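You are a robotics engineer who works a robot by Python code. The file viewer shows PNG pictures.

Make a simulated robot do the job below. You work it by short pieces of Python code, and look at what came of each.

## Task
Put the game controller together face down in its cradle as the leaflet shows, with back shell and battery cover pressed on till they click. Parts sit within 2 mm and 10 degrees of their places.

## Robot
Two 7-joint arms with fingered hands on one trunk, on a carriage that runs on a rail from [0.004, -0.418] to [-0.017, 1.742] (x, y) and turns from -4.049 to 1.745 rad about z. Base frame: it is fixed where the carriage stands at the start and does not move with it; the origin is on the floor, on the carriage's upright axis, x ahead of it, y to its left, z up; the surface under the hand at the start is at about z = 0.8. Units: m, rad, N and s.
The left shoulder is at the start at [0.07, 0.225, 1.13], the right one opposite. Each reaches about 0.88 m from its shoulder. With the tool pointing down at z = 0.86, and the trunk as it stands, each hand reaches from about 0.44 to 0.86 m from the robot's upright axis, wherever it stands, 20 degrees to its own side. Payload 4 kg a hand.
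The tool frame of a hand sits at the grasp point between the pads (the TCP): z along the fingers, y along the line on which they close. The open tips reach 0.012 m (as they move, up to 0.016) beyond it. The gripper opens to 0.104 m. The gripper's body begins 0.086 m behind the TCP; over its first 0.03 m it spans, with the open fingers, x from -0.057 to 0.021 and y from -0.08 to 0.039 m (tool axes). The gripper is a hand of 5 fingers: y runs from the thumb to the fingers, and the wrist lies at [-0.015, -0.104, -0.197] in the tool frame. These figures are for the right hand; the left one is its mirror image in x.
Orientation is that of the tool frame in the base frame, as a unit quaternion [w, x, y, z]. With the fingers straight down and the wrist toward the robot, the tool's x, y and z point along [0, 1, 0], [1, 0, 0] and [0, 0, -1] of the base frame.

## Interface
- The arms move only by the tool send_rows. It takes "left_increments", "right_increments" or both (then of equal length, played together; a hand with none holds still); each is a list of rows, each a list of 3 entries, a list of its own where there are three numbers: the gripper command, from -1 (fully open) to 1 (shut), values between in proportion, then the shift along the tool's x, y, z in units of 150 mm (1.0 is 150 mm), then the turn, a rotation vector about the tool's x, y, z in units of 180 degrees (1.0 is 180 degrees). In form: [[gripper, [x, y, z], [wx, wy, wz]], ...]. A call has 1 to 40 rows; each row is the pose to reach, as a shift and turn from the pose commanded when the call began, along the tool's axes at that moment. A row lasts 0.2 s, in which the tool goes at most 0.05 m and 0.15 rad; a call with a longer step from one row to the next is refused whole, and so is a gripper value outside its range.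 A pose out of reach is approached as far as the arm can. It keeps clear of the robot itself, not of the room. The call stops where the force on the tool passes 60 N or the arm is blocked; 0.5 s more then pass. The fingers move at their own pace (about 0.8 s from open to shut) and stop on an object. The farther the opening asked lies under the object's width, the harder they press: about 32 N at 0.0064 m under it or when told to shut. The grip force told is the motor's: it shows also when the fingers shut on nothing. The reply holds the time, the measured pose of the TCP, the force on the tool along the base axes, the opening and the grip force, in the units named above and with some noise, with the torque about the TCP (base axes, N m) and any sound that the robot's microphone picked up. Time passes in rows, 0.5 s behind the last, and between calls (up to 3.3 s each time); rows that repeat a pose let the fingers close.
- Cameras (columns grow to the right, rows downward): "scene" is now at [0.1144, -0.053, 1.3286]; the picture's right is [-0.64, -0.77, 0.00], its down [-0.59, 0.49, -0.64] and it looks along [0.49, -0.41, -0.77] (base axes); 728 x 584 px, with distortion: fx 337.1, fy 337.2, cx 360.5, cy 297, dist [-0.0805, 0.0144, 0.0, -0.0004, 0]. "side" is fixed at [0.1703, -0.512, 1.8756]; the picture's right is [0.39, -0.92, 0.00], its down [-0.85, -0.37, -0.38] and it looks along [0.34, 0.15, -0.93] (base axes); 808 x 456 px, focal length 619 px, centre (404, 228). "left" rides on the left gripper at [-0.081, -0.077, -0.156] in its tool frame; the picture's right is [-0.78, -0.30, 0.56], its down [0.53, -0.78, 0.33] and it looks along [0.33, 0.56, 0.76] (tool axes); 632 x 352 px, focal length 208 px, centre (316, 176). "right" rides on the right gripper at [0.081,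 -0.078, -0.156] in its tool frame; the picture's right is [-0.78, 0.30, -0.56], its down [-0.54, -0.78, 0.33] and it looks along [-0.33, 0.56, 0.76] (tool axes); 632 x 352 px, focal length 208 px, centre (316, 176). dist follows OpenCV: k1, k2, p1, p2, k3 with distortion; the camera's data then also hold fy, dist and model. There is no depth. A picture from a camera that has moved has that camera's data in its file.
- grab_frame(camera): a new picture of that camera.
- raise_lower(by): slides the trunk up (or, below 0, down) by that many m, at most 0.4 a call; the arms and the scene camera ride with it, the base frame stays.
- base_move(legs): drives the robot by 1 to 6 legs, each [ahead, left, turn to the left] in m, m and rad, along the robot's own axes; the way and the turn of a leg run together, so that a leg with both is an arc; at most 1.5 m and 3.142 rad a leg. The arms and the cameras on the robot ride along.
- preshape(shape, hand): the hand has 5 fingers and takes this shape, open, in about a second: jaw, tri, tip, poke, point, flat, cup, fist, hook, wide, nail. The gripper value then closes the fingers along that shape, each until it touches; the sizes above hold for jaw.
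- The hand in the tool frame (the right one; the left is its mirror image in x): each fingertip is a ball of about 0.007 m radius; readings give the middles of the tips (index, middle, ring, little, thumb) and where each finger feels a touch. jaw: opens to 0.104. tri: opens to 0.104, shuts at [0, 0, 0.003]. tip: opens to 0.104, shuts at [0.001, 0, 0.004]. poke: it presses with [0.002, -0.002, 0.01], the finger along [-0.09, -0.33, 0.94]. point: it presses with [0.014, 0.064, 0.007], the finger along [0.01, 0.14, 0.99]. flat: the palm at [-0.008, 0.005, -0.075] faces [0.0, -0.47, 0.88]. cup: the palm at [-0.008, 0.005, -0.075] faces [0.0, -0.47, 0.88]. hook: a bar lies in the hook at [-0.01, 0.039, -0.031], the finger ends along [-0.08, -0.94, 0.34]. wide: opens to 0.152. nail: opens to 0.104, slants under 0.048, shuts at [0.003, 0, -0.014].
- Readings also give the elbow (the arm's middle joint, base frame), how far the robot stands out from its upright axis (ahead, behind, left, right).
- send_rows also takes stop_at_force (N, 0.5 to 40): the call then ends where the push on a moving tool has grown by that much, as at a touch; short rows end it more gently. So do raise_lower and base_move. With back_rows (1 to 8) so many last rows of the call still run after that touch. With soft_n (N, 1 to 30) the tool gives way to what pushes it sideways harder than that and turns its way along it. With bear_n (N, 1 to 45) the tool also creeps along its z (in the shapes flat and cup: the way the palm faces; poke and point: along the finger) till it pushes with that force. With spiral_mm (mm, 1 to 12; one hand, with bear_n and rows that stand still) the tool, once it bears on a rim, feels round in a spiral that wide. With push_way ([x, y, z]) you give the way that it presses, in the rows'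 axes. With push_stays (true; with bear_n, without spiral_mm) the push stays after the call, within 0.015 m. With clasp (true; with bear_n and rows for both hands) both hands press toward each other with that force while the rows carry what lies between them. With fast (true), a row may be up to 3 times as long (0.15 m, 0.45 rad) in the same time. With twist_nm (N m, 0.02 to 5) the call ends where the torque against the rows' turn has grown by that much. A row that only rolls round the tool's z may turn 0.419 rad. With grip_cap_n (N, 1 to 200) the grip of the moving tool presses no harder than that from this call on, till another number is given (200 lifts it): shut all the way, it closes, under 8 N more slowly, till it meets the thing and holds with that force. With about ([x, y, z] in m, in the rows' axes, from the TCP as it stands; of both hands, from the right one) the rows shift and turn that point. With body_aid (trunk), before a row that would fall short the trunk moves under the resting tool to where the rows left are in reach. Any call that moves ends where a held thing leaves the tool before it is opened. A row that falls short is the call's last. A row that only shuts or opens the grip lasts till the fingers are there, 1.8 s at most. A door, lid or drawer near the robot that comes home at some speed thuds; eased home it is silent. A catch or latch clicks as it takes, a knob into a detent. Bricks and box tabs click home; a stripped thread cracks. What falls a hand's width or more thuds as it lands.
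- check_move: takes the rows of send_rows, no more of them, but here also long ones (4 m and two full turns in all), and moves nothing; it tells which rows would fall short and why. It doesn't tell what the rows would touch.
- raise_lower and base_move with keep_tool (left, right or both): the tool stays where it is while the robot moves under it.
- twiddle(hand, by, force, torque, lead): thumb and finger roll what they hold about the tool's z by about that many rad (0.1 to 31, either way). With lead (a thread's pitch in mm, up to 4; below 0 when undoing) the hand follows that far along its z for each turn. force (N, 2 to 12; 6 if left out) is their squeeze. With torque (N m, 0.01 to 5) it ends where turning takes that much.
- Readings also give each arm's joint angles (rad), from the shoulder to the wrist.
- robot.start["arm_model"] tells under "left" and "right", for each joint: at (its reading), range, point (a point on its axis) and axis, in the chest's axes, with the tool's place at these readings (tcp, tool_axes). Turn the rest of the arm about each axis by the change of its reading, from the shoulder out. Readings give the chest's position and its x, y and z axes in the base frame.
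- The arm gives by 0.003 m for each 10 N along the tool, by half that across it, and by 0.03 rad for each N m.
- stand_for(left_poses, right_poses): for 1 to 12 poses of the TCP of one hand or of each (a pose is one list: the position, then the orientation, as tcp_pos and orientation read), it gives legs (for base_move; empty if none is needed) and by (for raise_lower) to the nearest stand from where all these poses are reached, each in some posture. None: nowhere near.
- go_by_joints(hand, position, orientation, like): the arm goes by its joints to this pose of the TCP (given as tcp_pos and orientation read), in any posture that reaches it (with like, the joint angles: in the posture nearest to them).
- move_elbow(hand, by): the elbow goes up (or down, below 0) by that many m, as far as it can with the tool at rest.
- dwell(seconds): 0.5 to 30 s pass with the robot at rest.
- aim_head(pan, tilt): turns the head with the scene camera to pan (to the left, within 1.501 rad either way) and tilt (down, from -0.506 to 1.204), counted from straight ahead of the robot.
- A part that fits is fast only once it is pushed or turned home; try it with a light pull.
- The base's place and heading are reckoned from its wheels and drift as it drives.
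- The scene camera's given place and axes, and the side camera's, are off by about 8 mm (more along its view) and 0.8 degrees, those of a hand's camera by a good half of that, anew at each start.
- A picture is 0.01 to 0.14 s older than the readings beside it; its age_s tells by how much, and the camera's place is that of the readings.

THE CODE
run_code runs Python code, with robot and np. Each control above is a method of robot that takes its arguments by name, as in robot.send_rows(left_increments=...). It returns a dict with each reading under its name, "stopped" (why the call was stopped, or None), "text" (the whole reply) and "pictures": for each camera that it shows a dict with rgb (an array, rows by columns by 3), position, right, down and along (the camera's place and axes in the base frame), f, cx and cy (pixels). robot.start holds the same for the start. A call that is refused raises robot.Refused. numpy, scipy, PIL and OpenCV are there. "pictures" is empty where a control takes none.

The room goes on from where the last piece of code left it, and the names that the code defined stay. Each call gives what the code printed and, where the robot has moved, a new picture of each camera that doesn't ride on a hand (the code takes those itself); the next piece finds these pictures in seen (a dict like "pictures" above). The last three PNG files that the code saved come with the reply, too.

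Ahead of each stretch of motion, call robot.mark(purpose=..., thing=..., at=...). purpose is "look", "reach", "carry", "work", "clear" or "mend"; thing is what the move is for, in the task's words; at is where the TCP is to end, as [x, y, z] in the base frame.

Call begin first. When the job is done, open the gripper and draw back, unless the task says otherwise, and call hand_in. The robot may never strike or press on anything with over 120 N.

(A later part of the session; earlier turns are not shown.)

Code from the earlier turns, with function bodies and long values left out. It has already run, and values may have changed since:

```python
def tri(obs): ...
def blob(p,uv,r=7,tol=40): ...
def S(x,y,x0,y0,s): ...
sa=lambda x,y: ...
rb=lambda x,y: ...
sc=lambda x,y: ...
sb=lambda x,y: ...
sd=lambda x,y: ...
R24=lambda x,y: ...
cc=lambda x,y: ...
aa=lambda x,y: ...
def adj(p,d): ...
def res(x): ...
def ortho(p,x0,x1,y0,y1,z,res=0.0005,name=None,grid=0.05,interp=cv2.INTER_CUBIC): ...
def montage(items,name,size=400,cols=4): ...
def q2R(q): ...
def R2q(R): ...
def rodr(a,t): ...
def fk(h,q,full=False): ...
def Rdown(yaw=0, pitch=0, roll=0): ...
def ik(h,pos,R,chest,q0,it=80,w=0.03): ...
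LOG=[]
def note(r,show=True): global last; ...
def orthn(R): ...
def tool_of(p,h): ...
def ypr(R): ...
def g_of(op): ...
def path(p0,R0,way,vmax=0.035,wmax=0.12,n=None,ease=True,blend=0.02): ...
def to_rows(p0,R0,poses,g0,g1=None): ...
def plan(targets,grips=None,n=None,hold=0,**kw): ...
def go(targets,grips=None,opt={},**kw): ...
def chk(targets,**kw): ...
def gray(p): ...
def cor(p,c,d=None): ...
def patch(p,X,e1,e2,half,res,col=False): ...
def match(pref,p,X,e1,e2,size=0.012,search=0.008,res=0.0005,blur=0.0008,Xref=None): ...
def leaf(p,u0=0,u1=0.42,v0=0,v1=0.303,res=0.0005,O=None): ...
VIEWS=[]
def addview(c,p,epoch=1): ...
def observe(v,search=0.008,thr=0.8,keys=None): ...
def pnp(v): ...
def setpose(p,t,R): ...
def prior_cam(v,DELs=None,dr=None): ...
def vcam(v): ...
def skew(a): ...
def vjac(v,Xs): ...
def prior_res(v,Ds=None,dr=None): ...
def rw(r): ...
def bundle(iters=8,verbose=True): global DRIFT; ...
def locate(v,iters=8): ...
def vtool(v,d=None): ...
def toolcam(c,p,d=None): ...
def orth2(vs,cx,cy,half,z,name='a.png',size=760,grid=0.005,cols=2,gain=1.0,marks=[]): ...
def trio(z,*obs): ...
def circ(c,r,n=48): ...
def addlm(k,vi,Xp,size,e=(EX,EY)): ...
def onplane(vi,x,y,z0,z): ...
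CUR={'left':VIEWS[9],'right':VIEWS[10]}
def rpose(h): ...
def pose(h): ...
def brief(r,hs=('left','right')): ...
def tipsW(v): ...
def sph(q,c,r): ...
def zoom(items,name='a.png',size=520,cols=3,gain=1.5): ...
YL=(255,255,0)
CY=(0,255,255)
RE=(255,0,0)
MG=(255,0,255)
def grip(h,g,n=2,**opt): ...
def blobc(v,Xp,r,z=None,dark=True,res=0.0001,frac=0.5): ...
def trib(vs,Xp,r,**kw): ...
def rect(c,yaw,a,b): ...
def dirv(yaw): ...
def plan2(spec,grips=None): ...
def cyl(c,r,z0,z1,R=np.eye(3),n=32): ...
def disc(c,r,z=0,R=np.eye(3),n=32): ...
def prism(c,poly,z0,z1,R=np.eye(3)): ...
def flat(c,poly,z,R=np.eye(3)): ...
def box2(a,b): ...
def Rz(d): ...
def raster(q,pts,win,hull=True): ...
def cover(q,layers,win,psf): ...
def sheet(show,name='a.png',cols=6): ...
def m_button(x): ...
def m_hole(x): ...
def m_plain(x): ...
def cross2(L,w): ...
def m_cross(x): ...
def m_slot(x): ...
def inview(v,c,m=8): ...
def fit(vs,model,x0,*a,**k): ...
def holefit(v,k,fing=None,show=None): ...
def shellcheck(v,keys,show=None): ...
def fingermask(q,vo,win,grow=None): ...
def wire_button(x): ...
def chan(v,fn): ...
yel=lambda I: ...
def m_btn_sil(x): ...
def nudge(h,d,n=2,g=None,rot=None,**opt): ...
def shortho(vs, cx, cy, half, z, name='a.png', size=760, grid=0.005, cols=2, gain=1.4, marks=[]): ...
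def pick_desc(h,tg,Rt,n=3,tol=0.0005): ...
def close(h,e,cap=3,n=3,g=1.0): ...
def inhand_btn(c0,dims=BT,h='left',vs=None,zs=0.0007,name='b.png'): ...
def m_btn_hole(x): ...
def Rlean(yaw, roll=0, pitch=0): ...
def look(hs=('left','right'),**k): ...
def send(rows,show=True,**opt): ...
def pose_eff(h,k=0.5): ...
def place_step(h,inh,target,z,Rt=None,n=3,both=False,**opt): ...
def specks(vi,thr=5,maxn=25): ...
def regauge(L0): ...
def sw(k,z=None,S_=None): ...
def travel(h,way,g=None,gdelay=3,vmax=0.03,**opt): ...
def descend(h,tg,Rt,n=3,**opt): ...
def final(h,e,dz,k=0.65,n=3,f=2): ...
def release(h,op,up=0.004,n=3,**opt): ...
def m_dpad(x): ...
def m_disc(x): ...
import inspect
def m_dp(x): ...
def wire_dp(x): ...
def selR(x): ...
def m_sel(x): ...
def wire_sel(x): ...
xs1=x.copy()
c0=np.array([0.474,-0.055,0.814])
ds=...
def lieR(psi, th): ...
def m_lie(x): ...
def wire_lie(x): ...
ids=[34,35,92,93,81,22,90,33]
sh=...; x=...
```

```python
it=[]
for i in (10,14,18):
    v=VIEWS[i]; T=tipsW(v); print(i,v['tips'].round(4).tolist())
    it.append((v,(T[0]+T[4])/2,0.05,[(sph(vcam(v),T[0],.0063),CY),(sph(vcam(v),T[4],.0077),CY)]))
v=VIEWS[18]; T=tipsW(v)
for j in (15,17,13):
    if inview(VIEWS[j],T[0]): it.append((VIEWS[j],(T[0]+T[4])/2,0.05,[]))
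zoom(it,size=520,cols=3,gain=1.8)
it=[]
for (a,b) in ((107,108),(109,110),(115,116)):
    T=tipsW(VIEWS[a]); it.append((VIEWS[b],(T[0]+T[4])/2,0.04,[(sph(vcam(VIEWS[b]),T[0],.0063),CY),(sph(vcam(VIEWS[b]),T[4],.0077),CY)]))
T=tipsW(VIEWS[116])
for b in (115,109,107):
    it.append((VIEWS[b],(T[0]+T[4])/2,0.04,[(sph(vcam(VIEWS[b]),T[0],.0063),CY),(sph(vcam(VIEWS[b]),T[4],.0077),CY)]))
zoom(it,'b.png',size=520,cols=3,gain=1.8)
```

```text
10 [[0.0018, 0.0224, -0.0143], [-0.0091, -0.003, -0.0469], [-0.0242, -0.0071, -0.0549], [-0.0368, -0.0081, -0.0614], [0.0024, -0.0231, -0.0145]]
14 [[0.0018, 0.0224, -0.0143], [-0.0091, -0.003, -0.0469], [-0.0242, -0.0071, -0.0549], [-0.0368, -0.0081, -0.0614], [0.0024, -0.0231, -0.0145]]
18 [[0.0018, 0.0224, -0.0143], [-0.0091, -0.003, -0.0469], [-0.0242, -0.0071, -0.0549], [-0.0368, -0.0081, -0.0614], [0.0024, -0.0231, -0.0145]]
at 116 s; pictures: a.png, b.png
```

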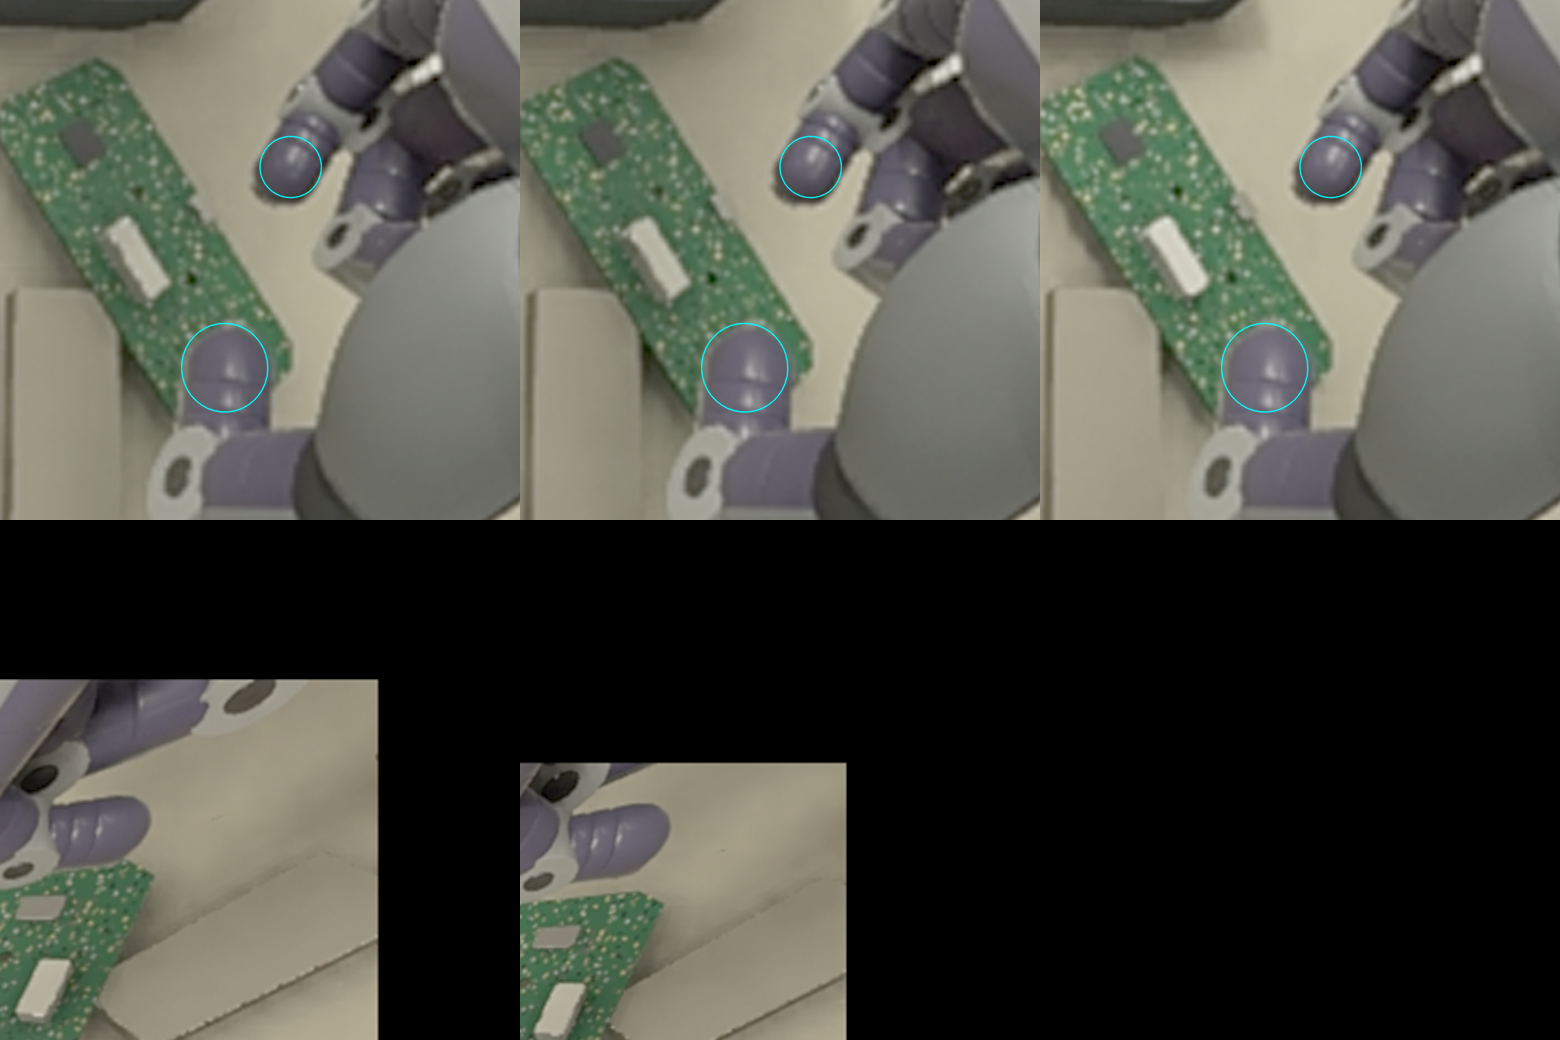

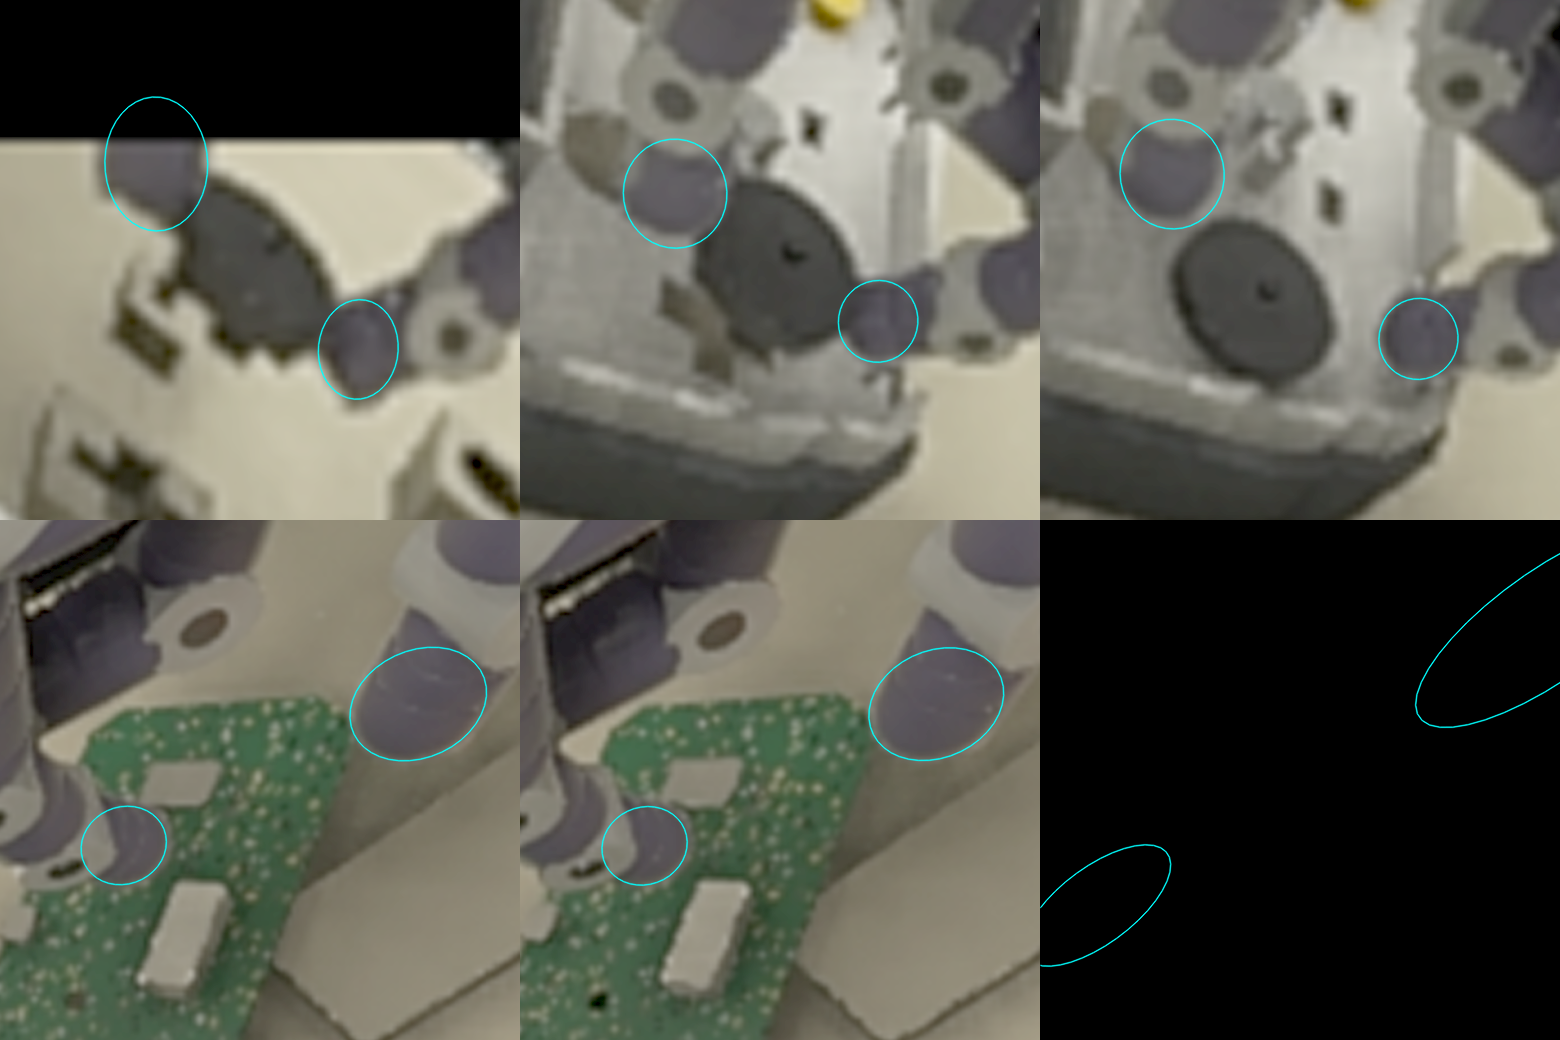

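```python
SEL=[0.0122,0.0083,0.0048,0.0078,0.0040,0.0101]
Rt=Rdown(-63.5); INS=np.array([-0.0005,0.0003,0.0024])
tg=xs1[:3]-Rt@INS
robot.mark(purpose='reach',thing='purple select button',at=[float(a) for a in tg])
p,R=pose('left')
way=[(p+[-0.003,0.003,0.022],R),(np.r_[0.40,-0.365,0.868],Rdown(-45)),(tg+[0,0,0.019],Rt)]
chk({'left':way})
travel('left',way,g=g_of(0.019),gdelay=3)
look(n=6); v=CUR['left']
x=fit([v,CUR['right'],VIEWS[106],VIEWS[45]],m_sel,list(xs1[:4])+SEL+[0,0],[2e-4]*3+[0.02]+[0]*8,fing=[v],show=(sh:=[]))
x=fit([v],m_sel,list(xs1[:4])+SEL+[0,0],[2e-4]*2+[0,0.02]+[0]*8,fing=[v],show=(sh:=[])); print(np.degrees(x[3]))
zoom([(w,x[:3],0.035,wire_sel(x)) for w in (v,CUR['right'])],size=700,cols=2)
```

```text
every row is in reach
left fingertips at the last pose, as now bent (base frame): [[0.371, -0.355, 0.838], [0.367, -0.326, 0.895], [0.38, -0.317, 0.902], [0.39, -0.311, 0.908], [0.351, -0.311, 0.839]]
t 118.6 stopped: None
  left [0.3601, -0.3331, 0.8401] F [-0.4, -0.3, 0.0] T [0.01, 0.0, -0.01] open 0.0185 gf 0.0 tips [-0.0018, 0.0166, 0.0038] [0.0003, -0.0185, 0.0028]
left view 117 tool [ 0.3602 -0.3343  0.8419] [-63.27  -0.18  -0.31] n,res,sd 26 0.05 0.19 vs cmd [-1.  -0.6  0.4]
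right view 118 tool [ 0.483  -0.555   0.8651] [75.23 -0.28  0.13] n,res,sd 84 0.03 0.07 vs cmd [-0.6 -1.   1.1]
fit [0.36132, -0.33373, 0.82003, -1.11115, 0.0122, 0.0083, 0.0048, 0.0078, 0.004, 0.0101, 0.0, 0.0] sd [0.02, 0.03, 0.09, 3.7, 0.0, 0.0, 0.0, 0.0, 0.0, 0.0, 0.0, 0.0] rms [np.float64(3.3), np.float64(4.8), np.float64(4.6), np.float64(4.3)]
fit [0.36148, -0.33383, 0.82009, -1.1049, 0.0122, 0.0083, 0.0048, 0.0078, 0.004, 0.0101, 0.0, 0.0] sd [0.15, 0.15, 0.0, 30.34, 0.0, 0.0, 0.0, 0.0, 0.0, 0.0, 0.0, 0.0] rms [np.float64(3.2)]
-63.305837938932726
at 119 s; pictures: scene, side, a.png
```

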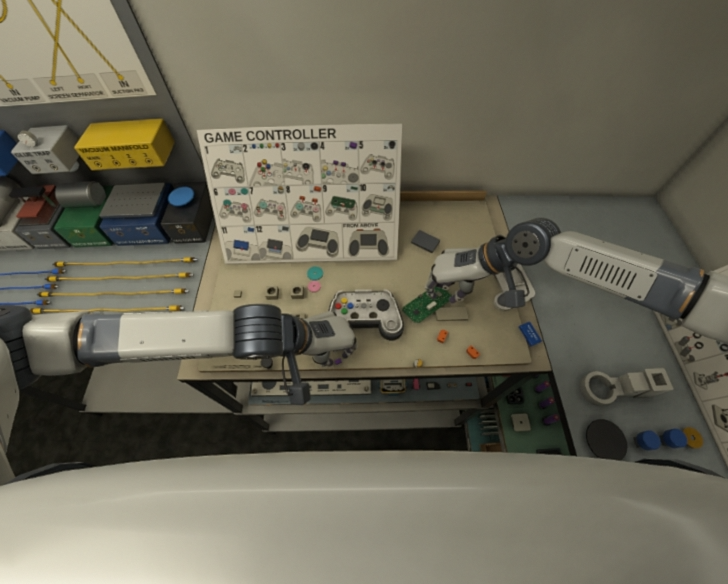

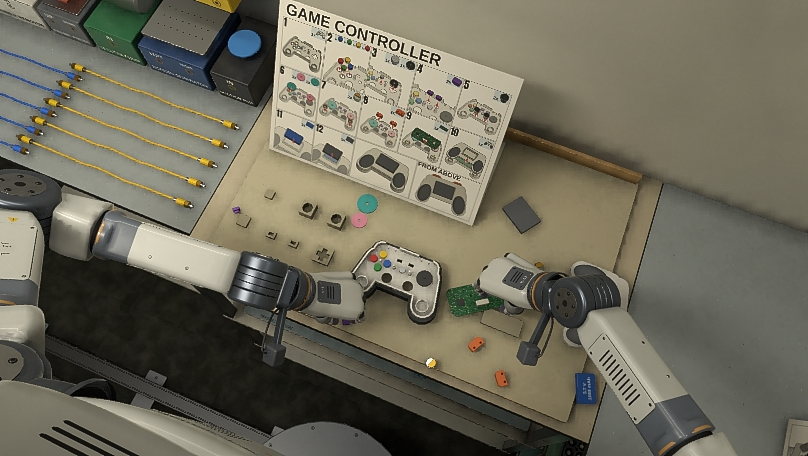

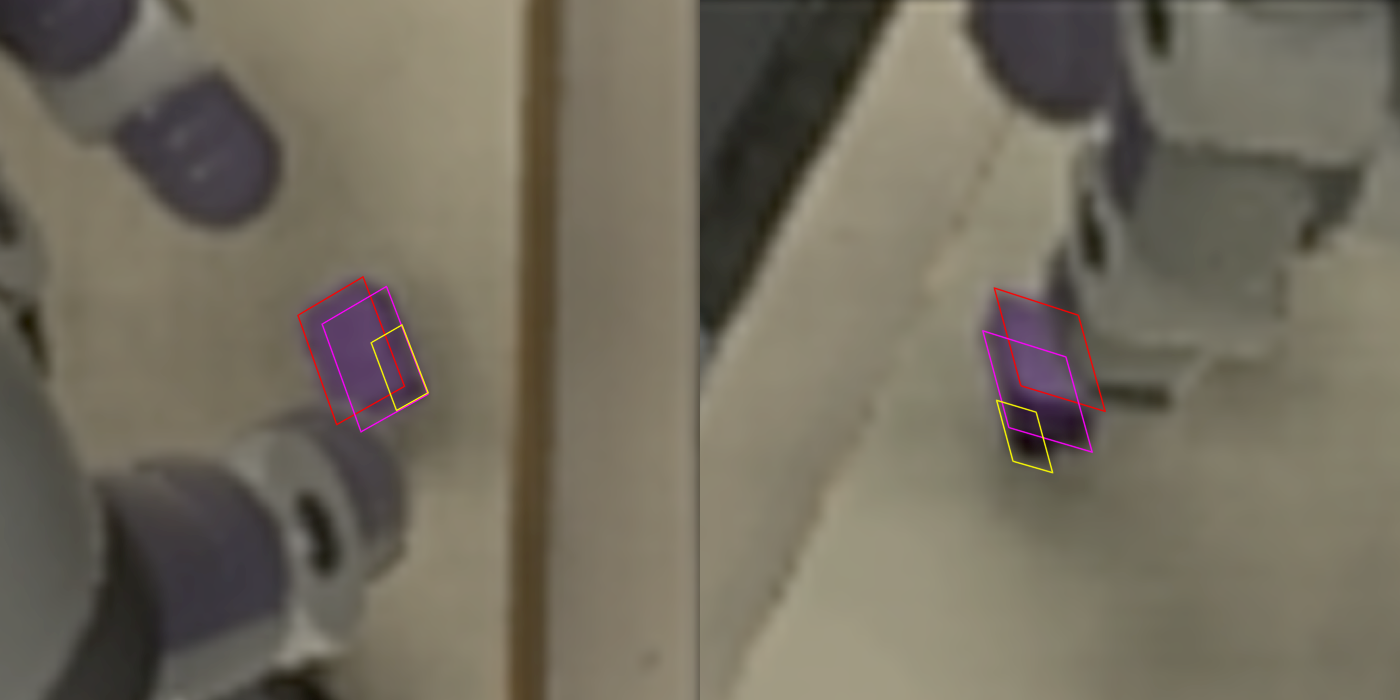

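```python
xs1[:4]=[0.3614,-0.3338,0.8201,np.radians(-63.5)]
tg=xs1[:3]-Rt@INS
e=descend('left',tg,Rt,stop_at_force=3)
v=CUR['left']; p,R=vtool(v); T=tipsW(v)
x=fit([v],m_sel,list(xs1[:4])+SEL+[0,0],[2e-4]*2+[0,0.02]+[0]*8,fing=[v],show=(sh:=[])); print(R.T@(x[:3]-p))
zoom([(w,x[:3],0.025,wire_sel(x)+[(sph(vcam(w),T[0],.0063),CY),(sph(vcam(w),T[4],.0077),CY)]) for w in (v,)],size=700,cols=1)
```

```text
t 119.8 stopped: None
  left [0.3607, -0.3321, 0.8234] F [-0.7, -0.3, 1.1] T [-0.01, 0.0, 0.02] open 0.0185 gf 0.0 tips [-0.0018, 0.0166, 0.0038] [0.0003, -0.0185, 0.0028]
left view 119 tool [ 0.3614 -0.333   0.8223] [-63.7   -0.29   0.16] n,res,sd 28 0.07 0.16 vs cmd [-0.7  0.1  0.2]
err [ 0.35 -0.27  0.21]
fit [0.36175, -0.33395, 0.8201, -1.00474, 0.0122, 0.0083, 0.0048, 0.0078, 0.004, 0.0101, 0.0, 0.0] sd [0.22, 0.21, 0.0, 44.46, 0.0, 0.0, 0.0, 0.0, 0.0, 0.0, 0.0, 0.0] rms [np.float64(3.8)]
[-0.0001  0.001   0.0022]
at 120 s; pictures: scene, side, a.png
```

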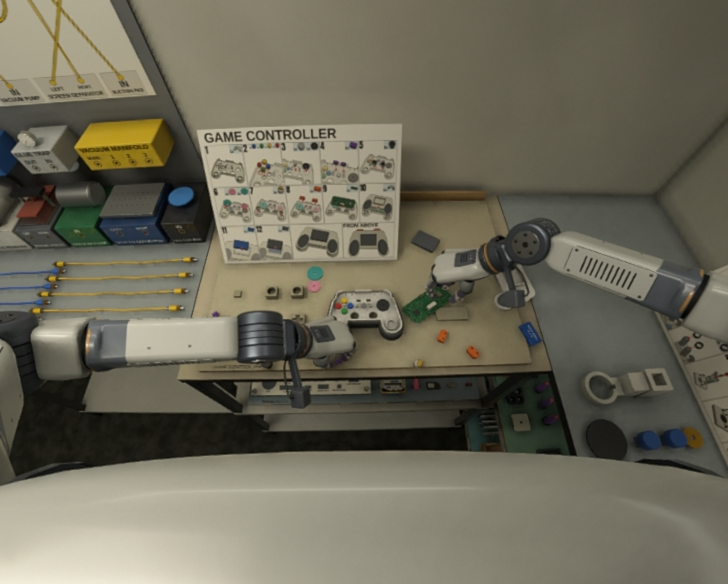

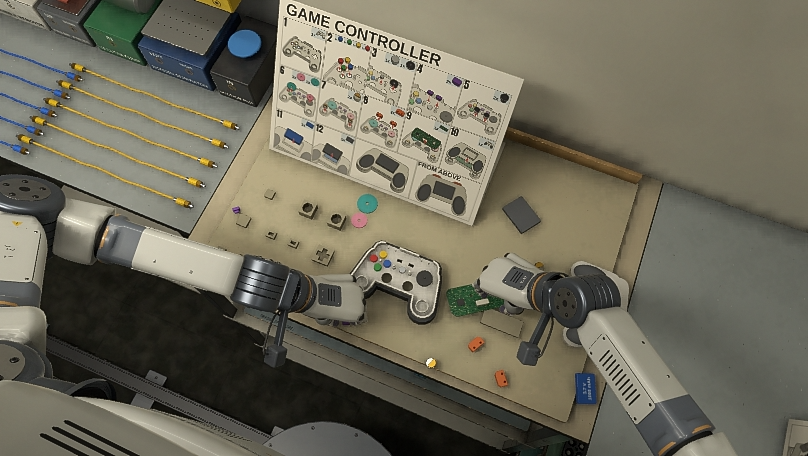

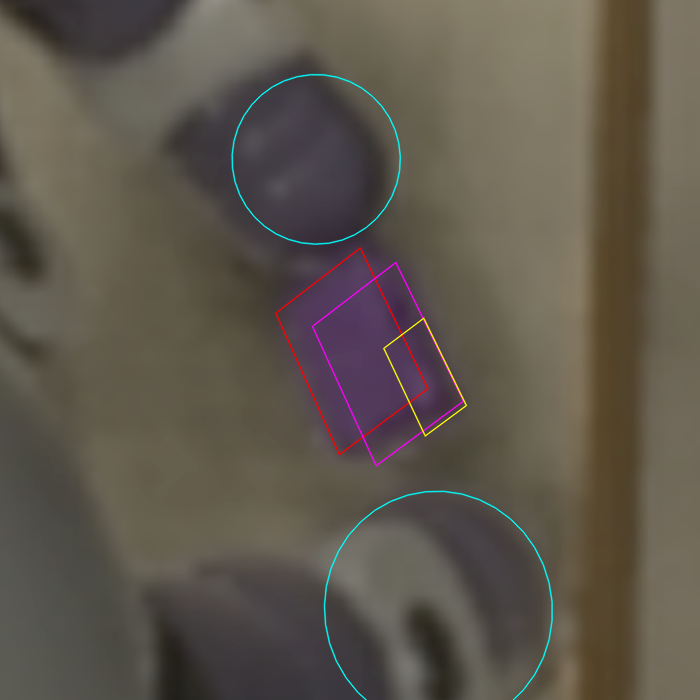

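```python
close('left',np.array([0.0002,-0.0003,0.0]),cap=3)
look(n=6); v=CUR['left']; p,R=vtool(v); T=tipsW(v)
x=fit([v],m_sel,list(xs1[:4])+SEL+[0,0],[2e-4]*2+[0,0.02]+[0]*8,fing=[v],show=(sh:=[])); print(R.T@(x[:3]-p),np.degrees(x[3]))
zoom([(w,x[:3],0.025,wire_sel(x)+[(sph(vcam(w),T[0],.0063),CY),(sph(vcam(w),T[4],.0077),CY)]) for w in (v,CUR['right'])],size=700,cols=2,gain=1.9)
```

```text
t 121.2 stopped: None
  left [0.3614, -0.3332, 0.8227] F [-0.1, -0.1, 0.1] T [0.01, 0.01, 0.03] open 0.0074 gf 2.7 tips [-0.0012, 0.0121, 0.0037] [0.0002, -0.0119, 0.0031]
  > left_mean force: [-0.07, -0.11, -0.16]
  > left_touch: [[-0.0012, 0.0069, 0.004], -, -, -, [0.0006, -0.0063, 0.0032]]
  > right_mean force: [0.09, 0.07, -0.22]
left view 120 tool [ 0.3616 -0.3339  0.8226] [-63.68  -0.34   0.1 ] n,res,sd 24 0.04 0.22 vs cmd [-0.6 -0.5  0.5]
right view 121 tool [ 0.483 -0.555  0.865] [75.22 -0.27  0.15] n,res,sd 84 0.03 0.07 vs cmd [-0.6 -1.   1. ]
fit [0.36186, -0.33454, 0.8201, -1.03749, 0.0122, 0.0083, 0.0048, 0.0078, 0.004, 0.0101, 0.0, 0.0] sd [0.36, 0.42, 0.0, 43.61, 0.0, 0.0, 0.0, 0.0, 0.0, 0.0, 0.0, 0.0] rms [np.float64(2.7)]
[-0.0001  0.0007  0.0025] -59.443916920326515
at 121 s; pictures: scene, side, a.png
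```

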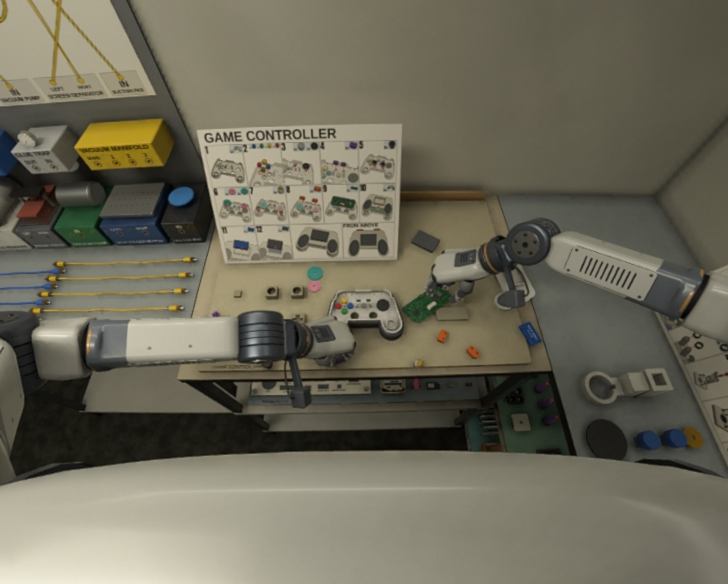

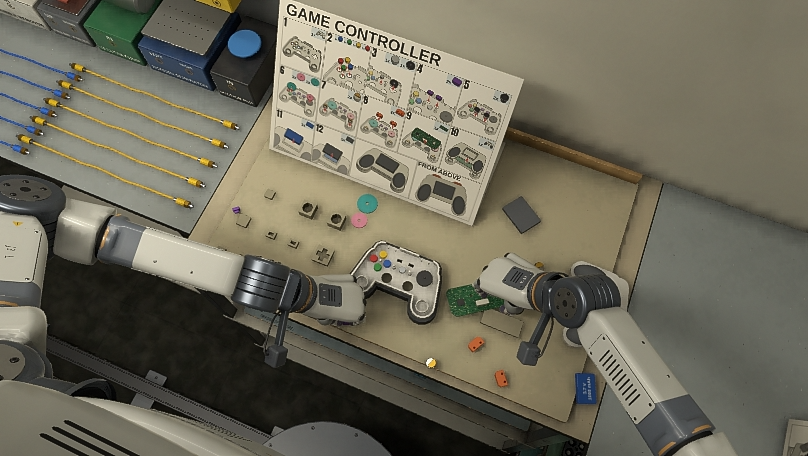

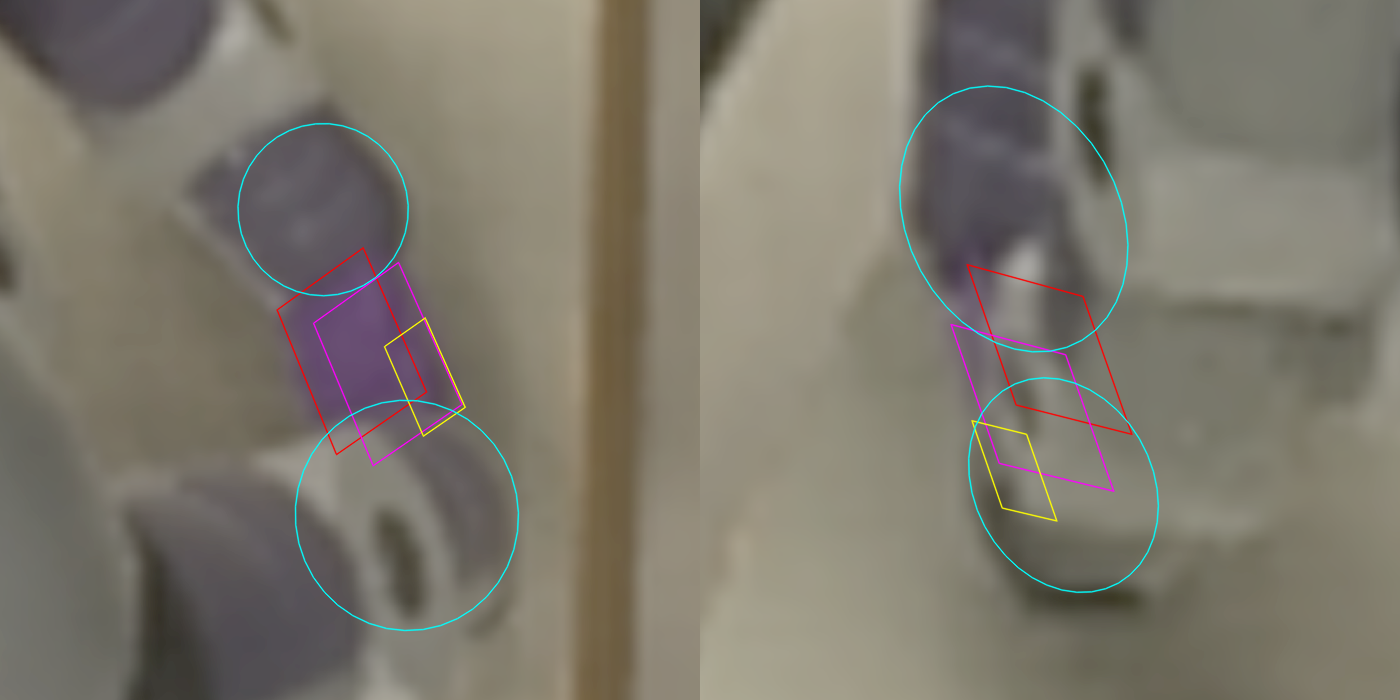

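```python
inh=np.array([-0.0003,0.0005,0.0025]); Rt=Rdown(-90.5)
tgt=sw('E2',0.847)-Rt@inh*np.array([1,1,0])
robot.mark(purpose='carry',thing='purple select button',at=[float(a) for a in sw('E2',0.840)])
p,R=pose('left')
way=[(p+[0,0,0.03],R),(np.r_[0.42,-0.36,0.872],Rdown(-76)),(tgt+[-0.004,0.002,0.02],Rt),(tgt,Rt)]
chk({'left':way})
travel('left',way)
look(n=6); v=CUR['left']; p,R=vtool(v); T=tipsW(v)
x=fit([v,CUR['right']],m_sel,list(p+R@inh)+[np.radians(-88)]+SEL+[0,0],[2e-4]*3+[0.02]+[0]*6+[0.02,0.02],fing=[v],show=(sh:=[]),prior=[.002,.002,.0006,.2]+[1]*6+[.1,.1]); print(R.T@(x[:3]-p),np.degrees(x[[3,10,11]]))
zoom([(w,x[:3]-[0,0,.006],0.025,wire_sel(x)+[(rect(sw('E2'),90,0.009,0.005),CY)]) for w in (v,CUR['right'])],size=700,cols=2,gain=1.7)
sheet(sh,'b.png',2)
shellcheck(v,['S1','S2','E1','E2']);shellcheck(CUR['right'],['S1','S2','E1','E2'])
```

```text
every row is in reach
left fingertips at the last pose, as now bent (base frame): [[0.498, -0.409, 0.842], [0.507, -0.394, 0.898], [0.524, -0.392, 0.906], [0.536, -0.391, 0.912], [0.499, -0.385, 0.843]]
t 123.4 stopped: None
  left [0.5, -0.3974, 0.8467] F [0.7, -0.4, -1.0] T [0.01, 0.0, -0.03] open 0.0093 gf 2.9 tips [-0.0012, 0.0121, 0.0037] [-0.0008, -0.0126, 0.0033]
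  > left_touch: [[-0.0003, 0.0074, 0.0044], -, -, -, [-0.001, -0.0066, 0.0033]]
left view 122 tool [ 0.4987 -0.3971  0.8453] [-90.38   0.34  -0.32] n,res,sd 15 0.26 0.19 vs cmd [-0.3  1.   0.1]
right view 123 tool [ 0.4828 -0.5549  0.8649] [75.22 -0.26  0.15] n,res,sd 61 0.03 0.08 vs cmd [-0.7 -0.9  0.9]
fit [0.49851, -0.39672, 0.84299, -1.50722, 0.0122, 0.0083, 0.0048, 0.0078, 0.004, 0.0101, 0.04912, 0.31299] sd [0.29, 0.34, 0.41, 45.06, 0.0, 0.0, 0.0, 0.0, 0.0, 0.0, 42.09, 23.89] rms [np.float64(4.3), np.float64(6.5)]
[-0.0002 -0.0004  0.0024] [-86.3573   2.8143  17.9329]
left {'S1': [0.05, -0.38], 'S2': [0.1, -0.29], 'E1': [0.15, -0.02], 'E2': [0.24, -0.27]}
right {'S1': [0.29, 0.39], 'S2': [0.29, 0.09], 'E1': [0.06, -0.21], 'E2': [-0.02, -0.9]}
at 123 s; pictures: scene, side, a.png, b.png
```

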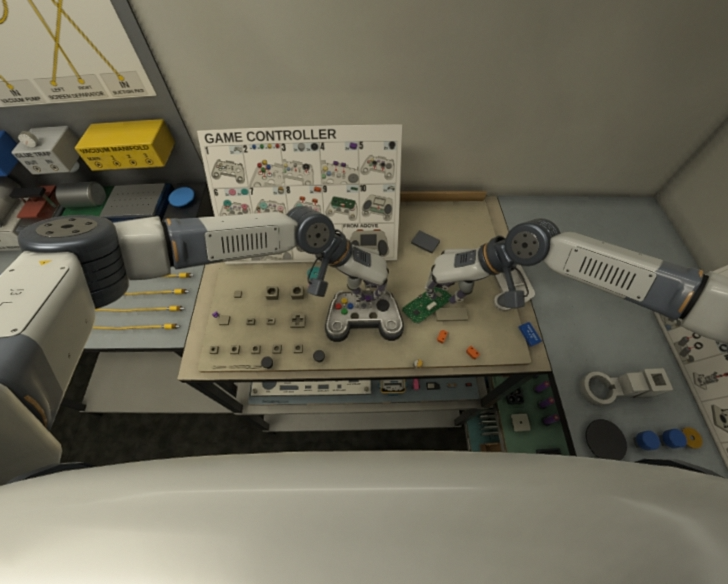

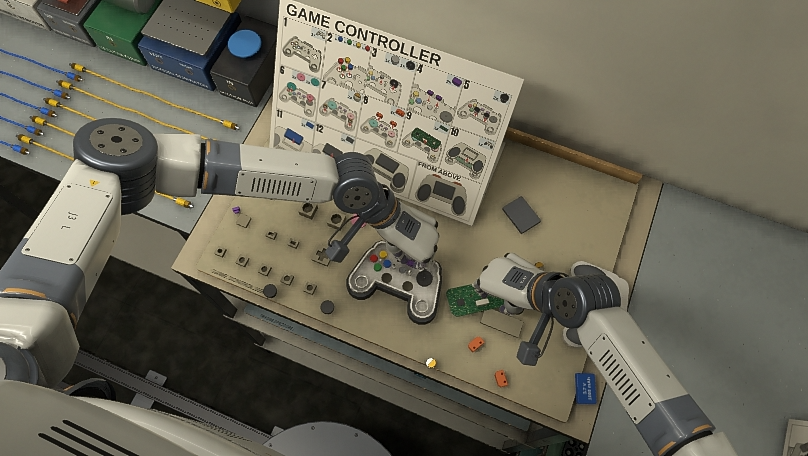

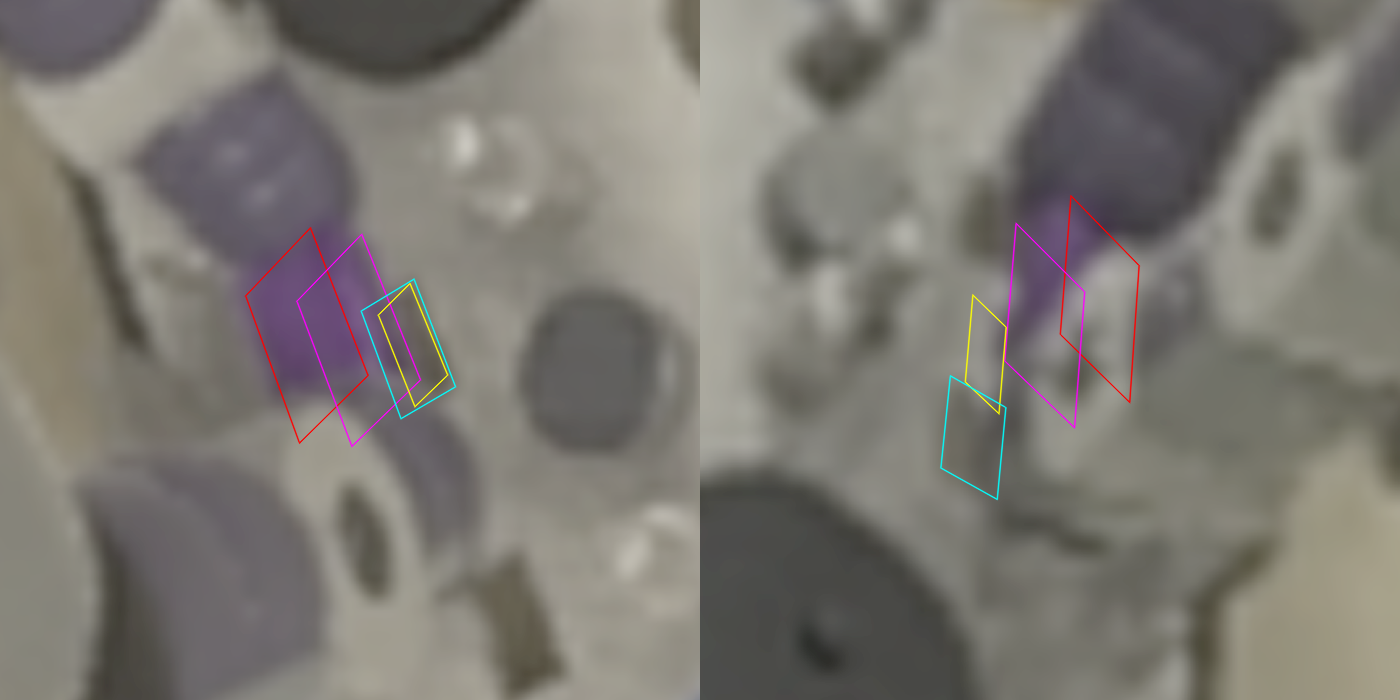

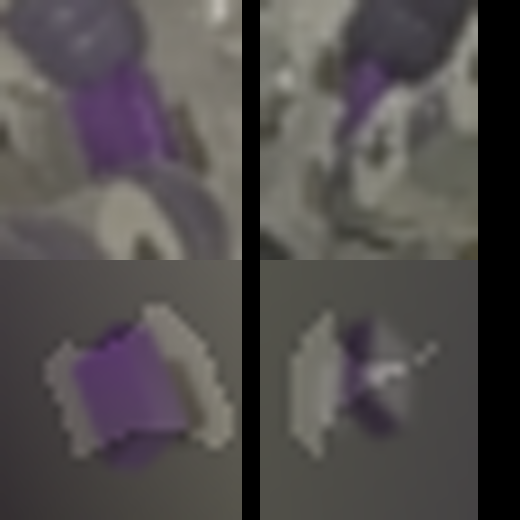

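```python
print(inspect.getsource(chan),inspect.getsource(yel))
def purp(a): 
    a=a.astype(np.float32); m=np.clip(((a[...,0]+a[...,2])/2-a[...,1])*4+40,0,255); return m
it=[]
def pview(v):
    q=dict(v['p']); m=purp(q['f32'] if 'f32' in q else q['rgb']); q['f32']=np.repeat(m[...,None],3,2); q['rgb']=q['f32'].astype(np.uint8); w=dict(v); w['p']=q; return w
for i in (120,122,123):
    v=VIEWS[i]; p,R=vtool(VIEWS[i if v['c']=='left' else 122]); 
    xx=np.r_[p+R@[-0.0003,0.0003,0.0024],np.radians(ypr(R)[0]+2),SEL,0,0]
    it+=[(v,p+R@[0,0,.006],0.014,wire_sel(xx)),(pview(v),p+R@[0,0,.006],0.014,wire_sel(xx))]
zoom([it[0],it[2],it[4],it[1],it[3],it[5]],size=520,cols=3,gain=1.7)
```

```text
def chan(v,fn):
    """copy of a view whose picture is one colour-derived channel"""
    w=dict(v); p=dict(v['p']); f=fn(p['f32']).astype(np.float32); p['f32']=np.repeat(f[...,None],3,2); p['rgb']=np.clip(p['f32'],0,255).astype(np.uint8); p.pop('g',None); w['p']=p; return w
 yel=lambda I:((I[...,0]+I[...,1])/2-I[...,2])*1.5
at 123 s; pictures: a.png
```

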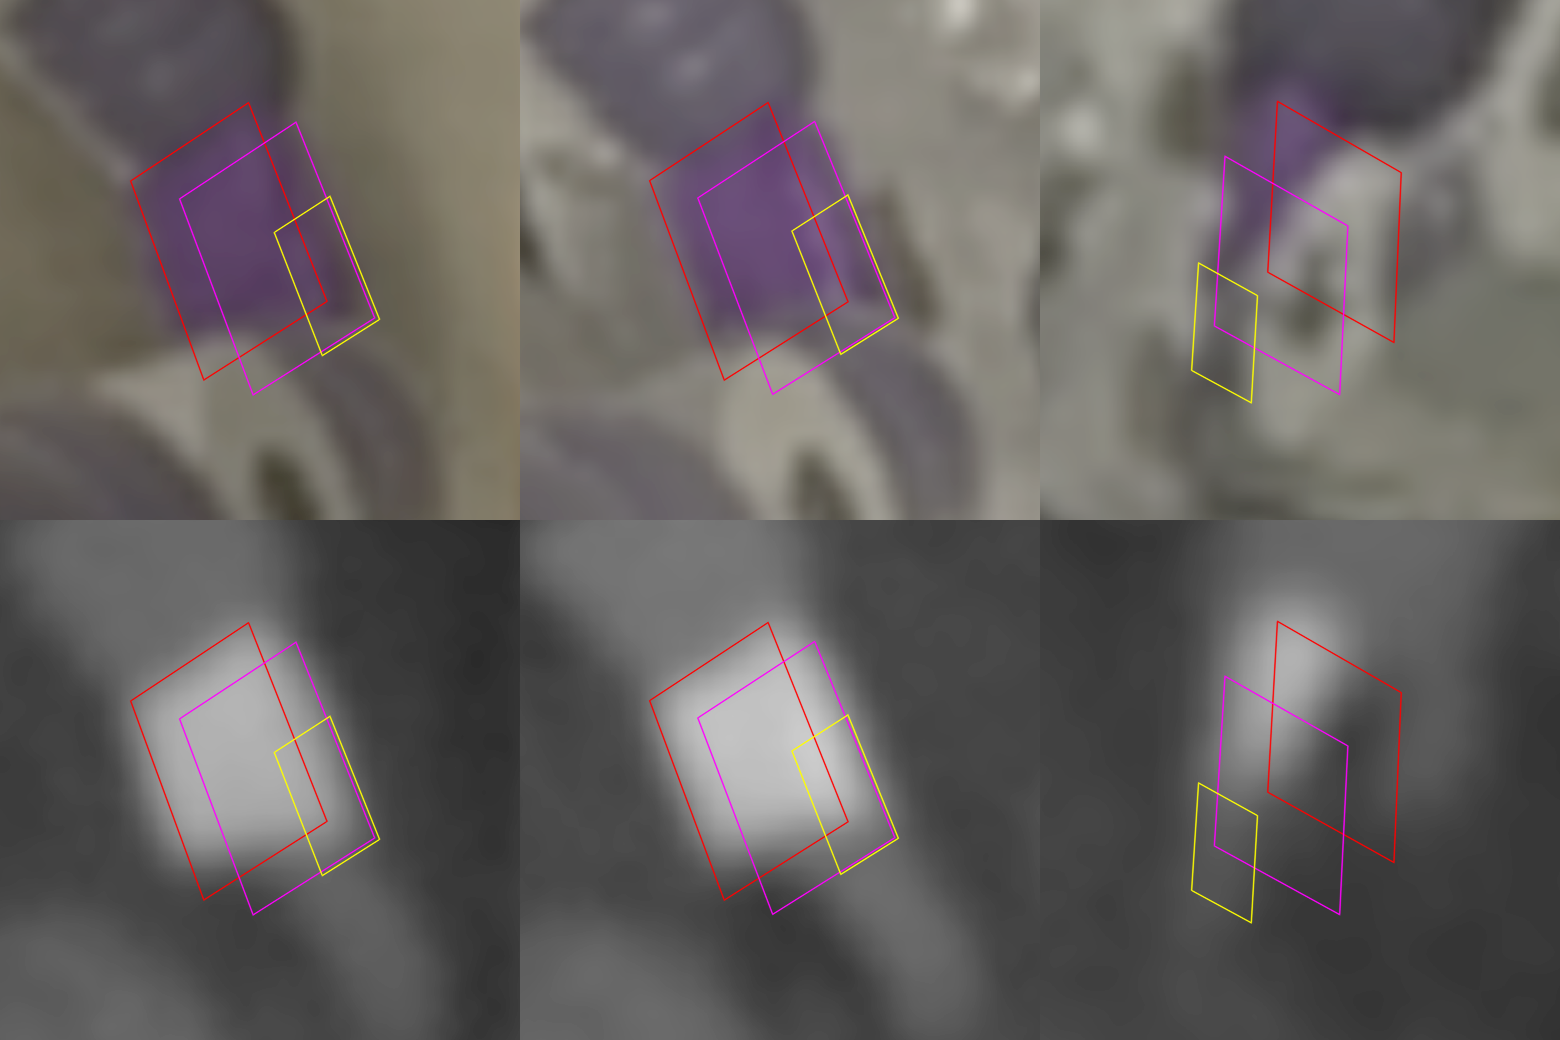

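```python
inh=np.array([-0.0002,0.0003,0.0025]); tE=sw('E2')+[0.00015,-0.00025,0]
e=place_step('left',inh,tE,0.8419,Rdown(-90.5),both=True,stop_at_force=3)
v=CUR['left']; p,R=vtool(v)
shellcheck(v,['S1','S2','E1'])
xx=np.r_[p+R@inh,np.radians(ypr(R)[0]+1),SEL,0,0]
zoom([(w,xx[:3]-[0,0,.006],0.025,wire_sel(xx)+[(rect(tE,90,0.009,0.005),CY)]) for w in (v,CUR['right'])],size=700,cols=2,gain=1.7)
```

```text
t 124.3 stopped: None
  left [0.4983, -0.3974, 0.8431] F [-0.1, 0.1, -0.2] T [0.01, 0.0, -0.02] open 0.0098 gf 3.0 tips [-0.0011, 0.0107, 0.0038] [-0.0012, -0.0131, 0.0027]
  > left_touch: [[-0.0009, 0.0059, 0.0044], -, -, -, [-0.0014, -0.007, 0.0023]]
left view 124 tool [ 0.4978 -0.3986  0.8428] [-90.44  -0.19   0.16] n,res,sd 12 0.19 0.25 vs cmd [-0.9  0.4  1.1]
right view 125 tool [ 0.483  -0.5549  0.865 ] [75.22 -0.27  0.15] n,res,sd 62 0.03 0.08 vs cmd [-0.6 -0.9  1. ]
part err [0.77 0.18] z 0.8428
left {'S1': [0.08, -0.26], 'S2': [0.26, -0.21], 'E1': [0.4, -0.17]}
at 124 s; pictures: scene, side, a.png
```

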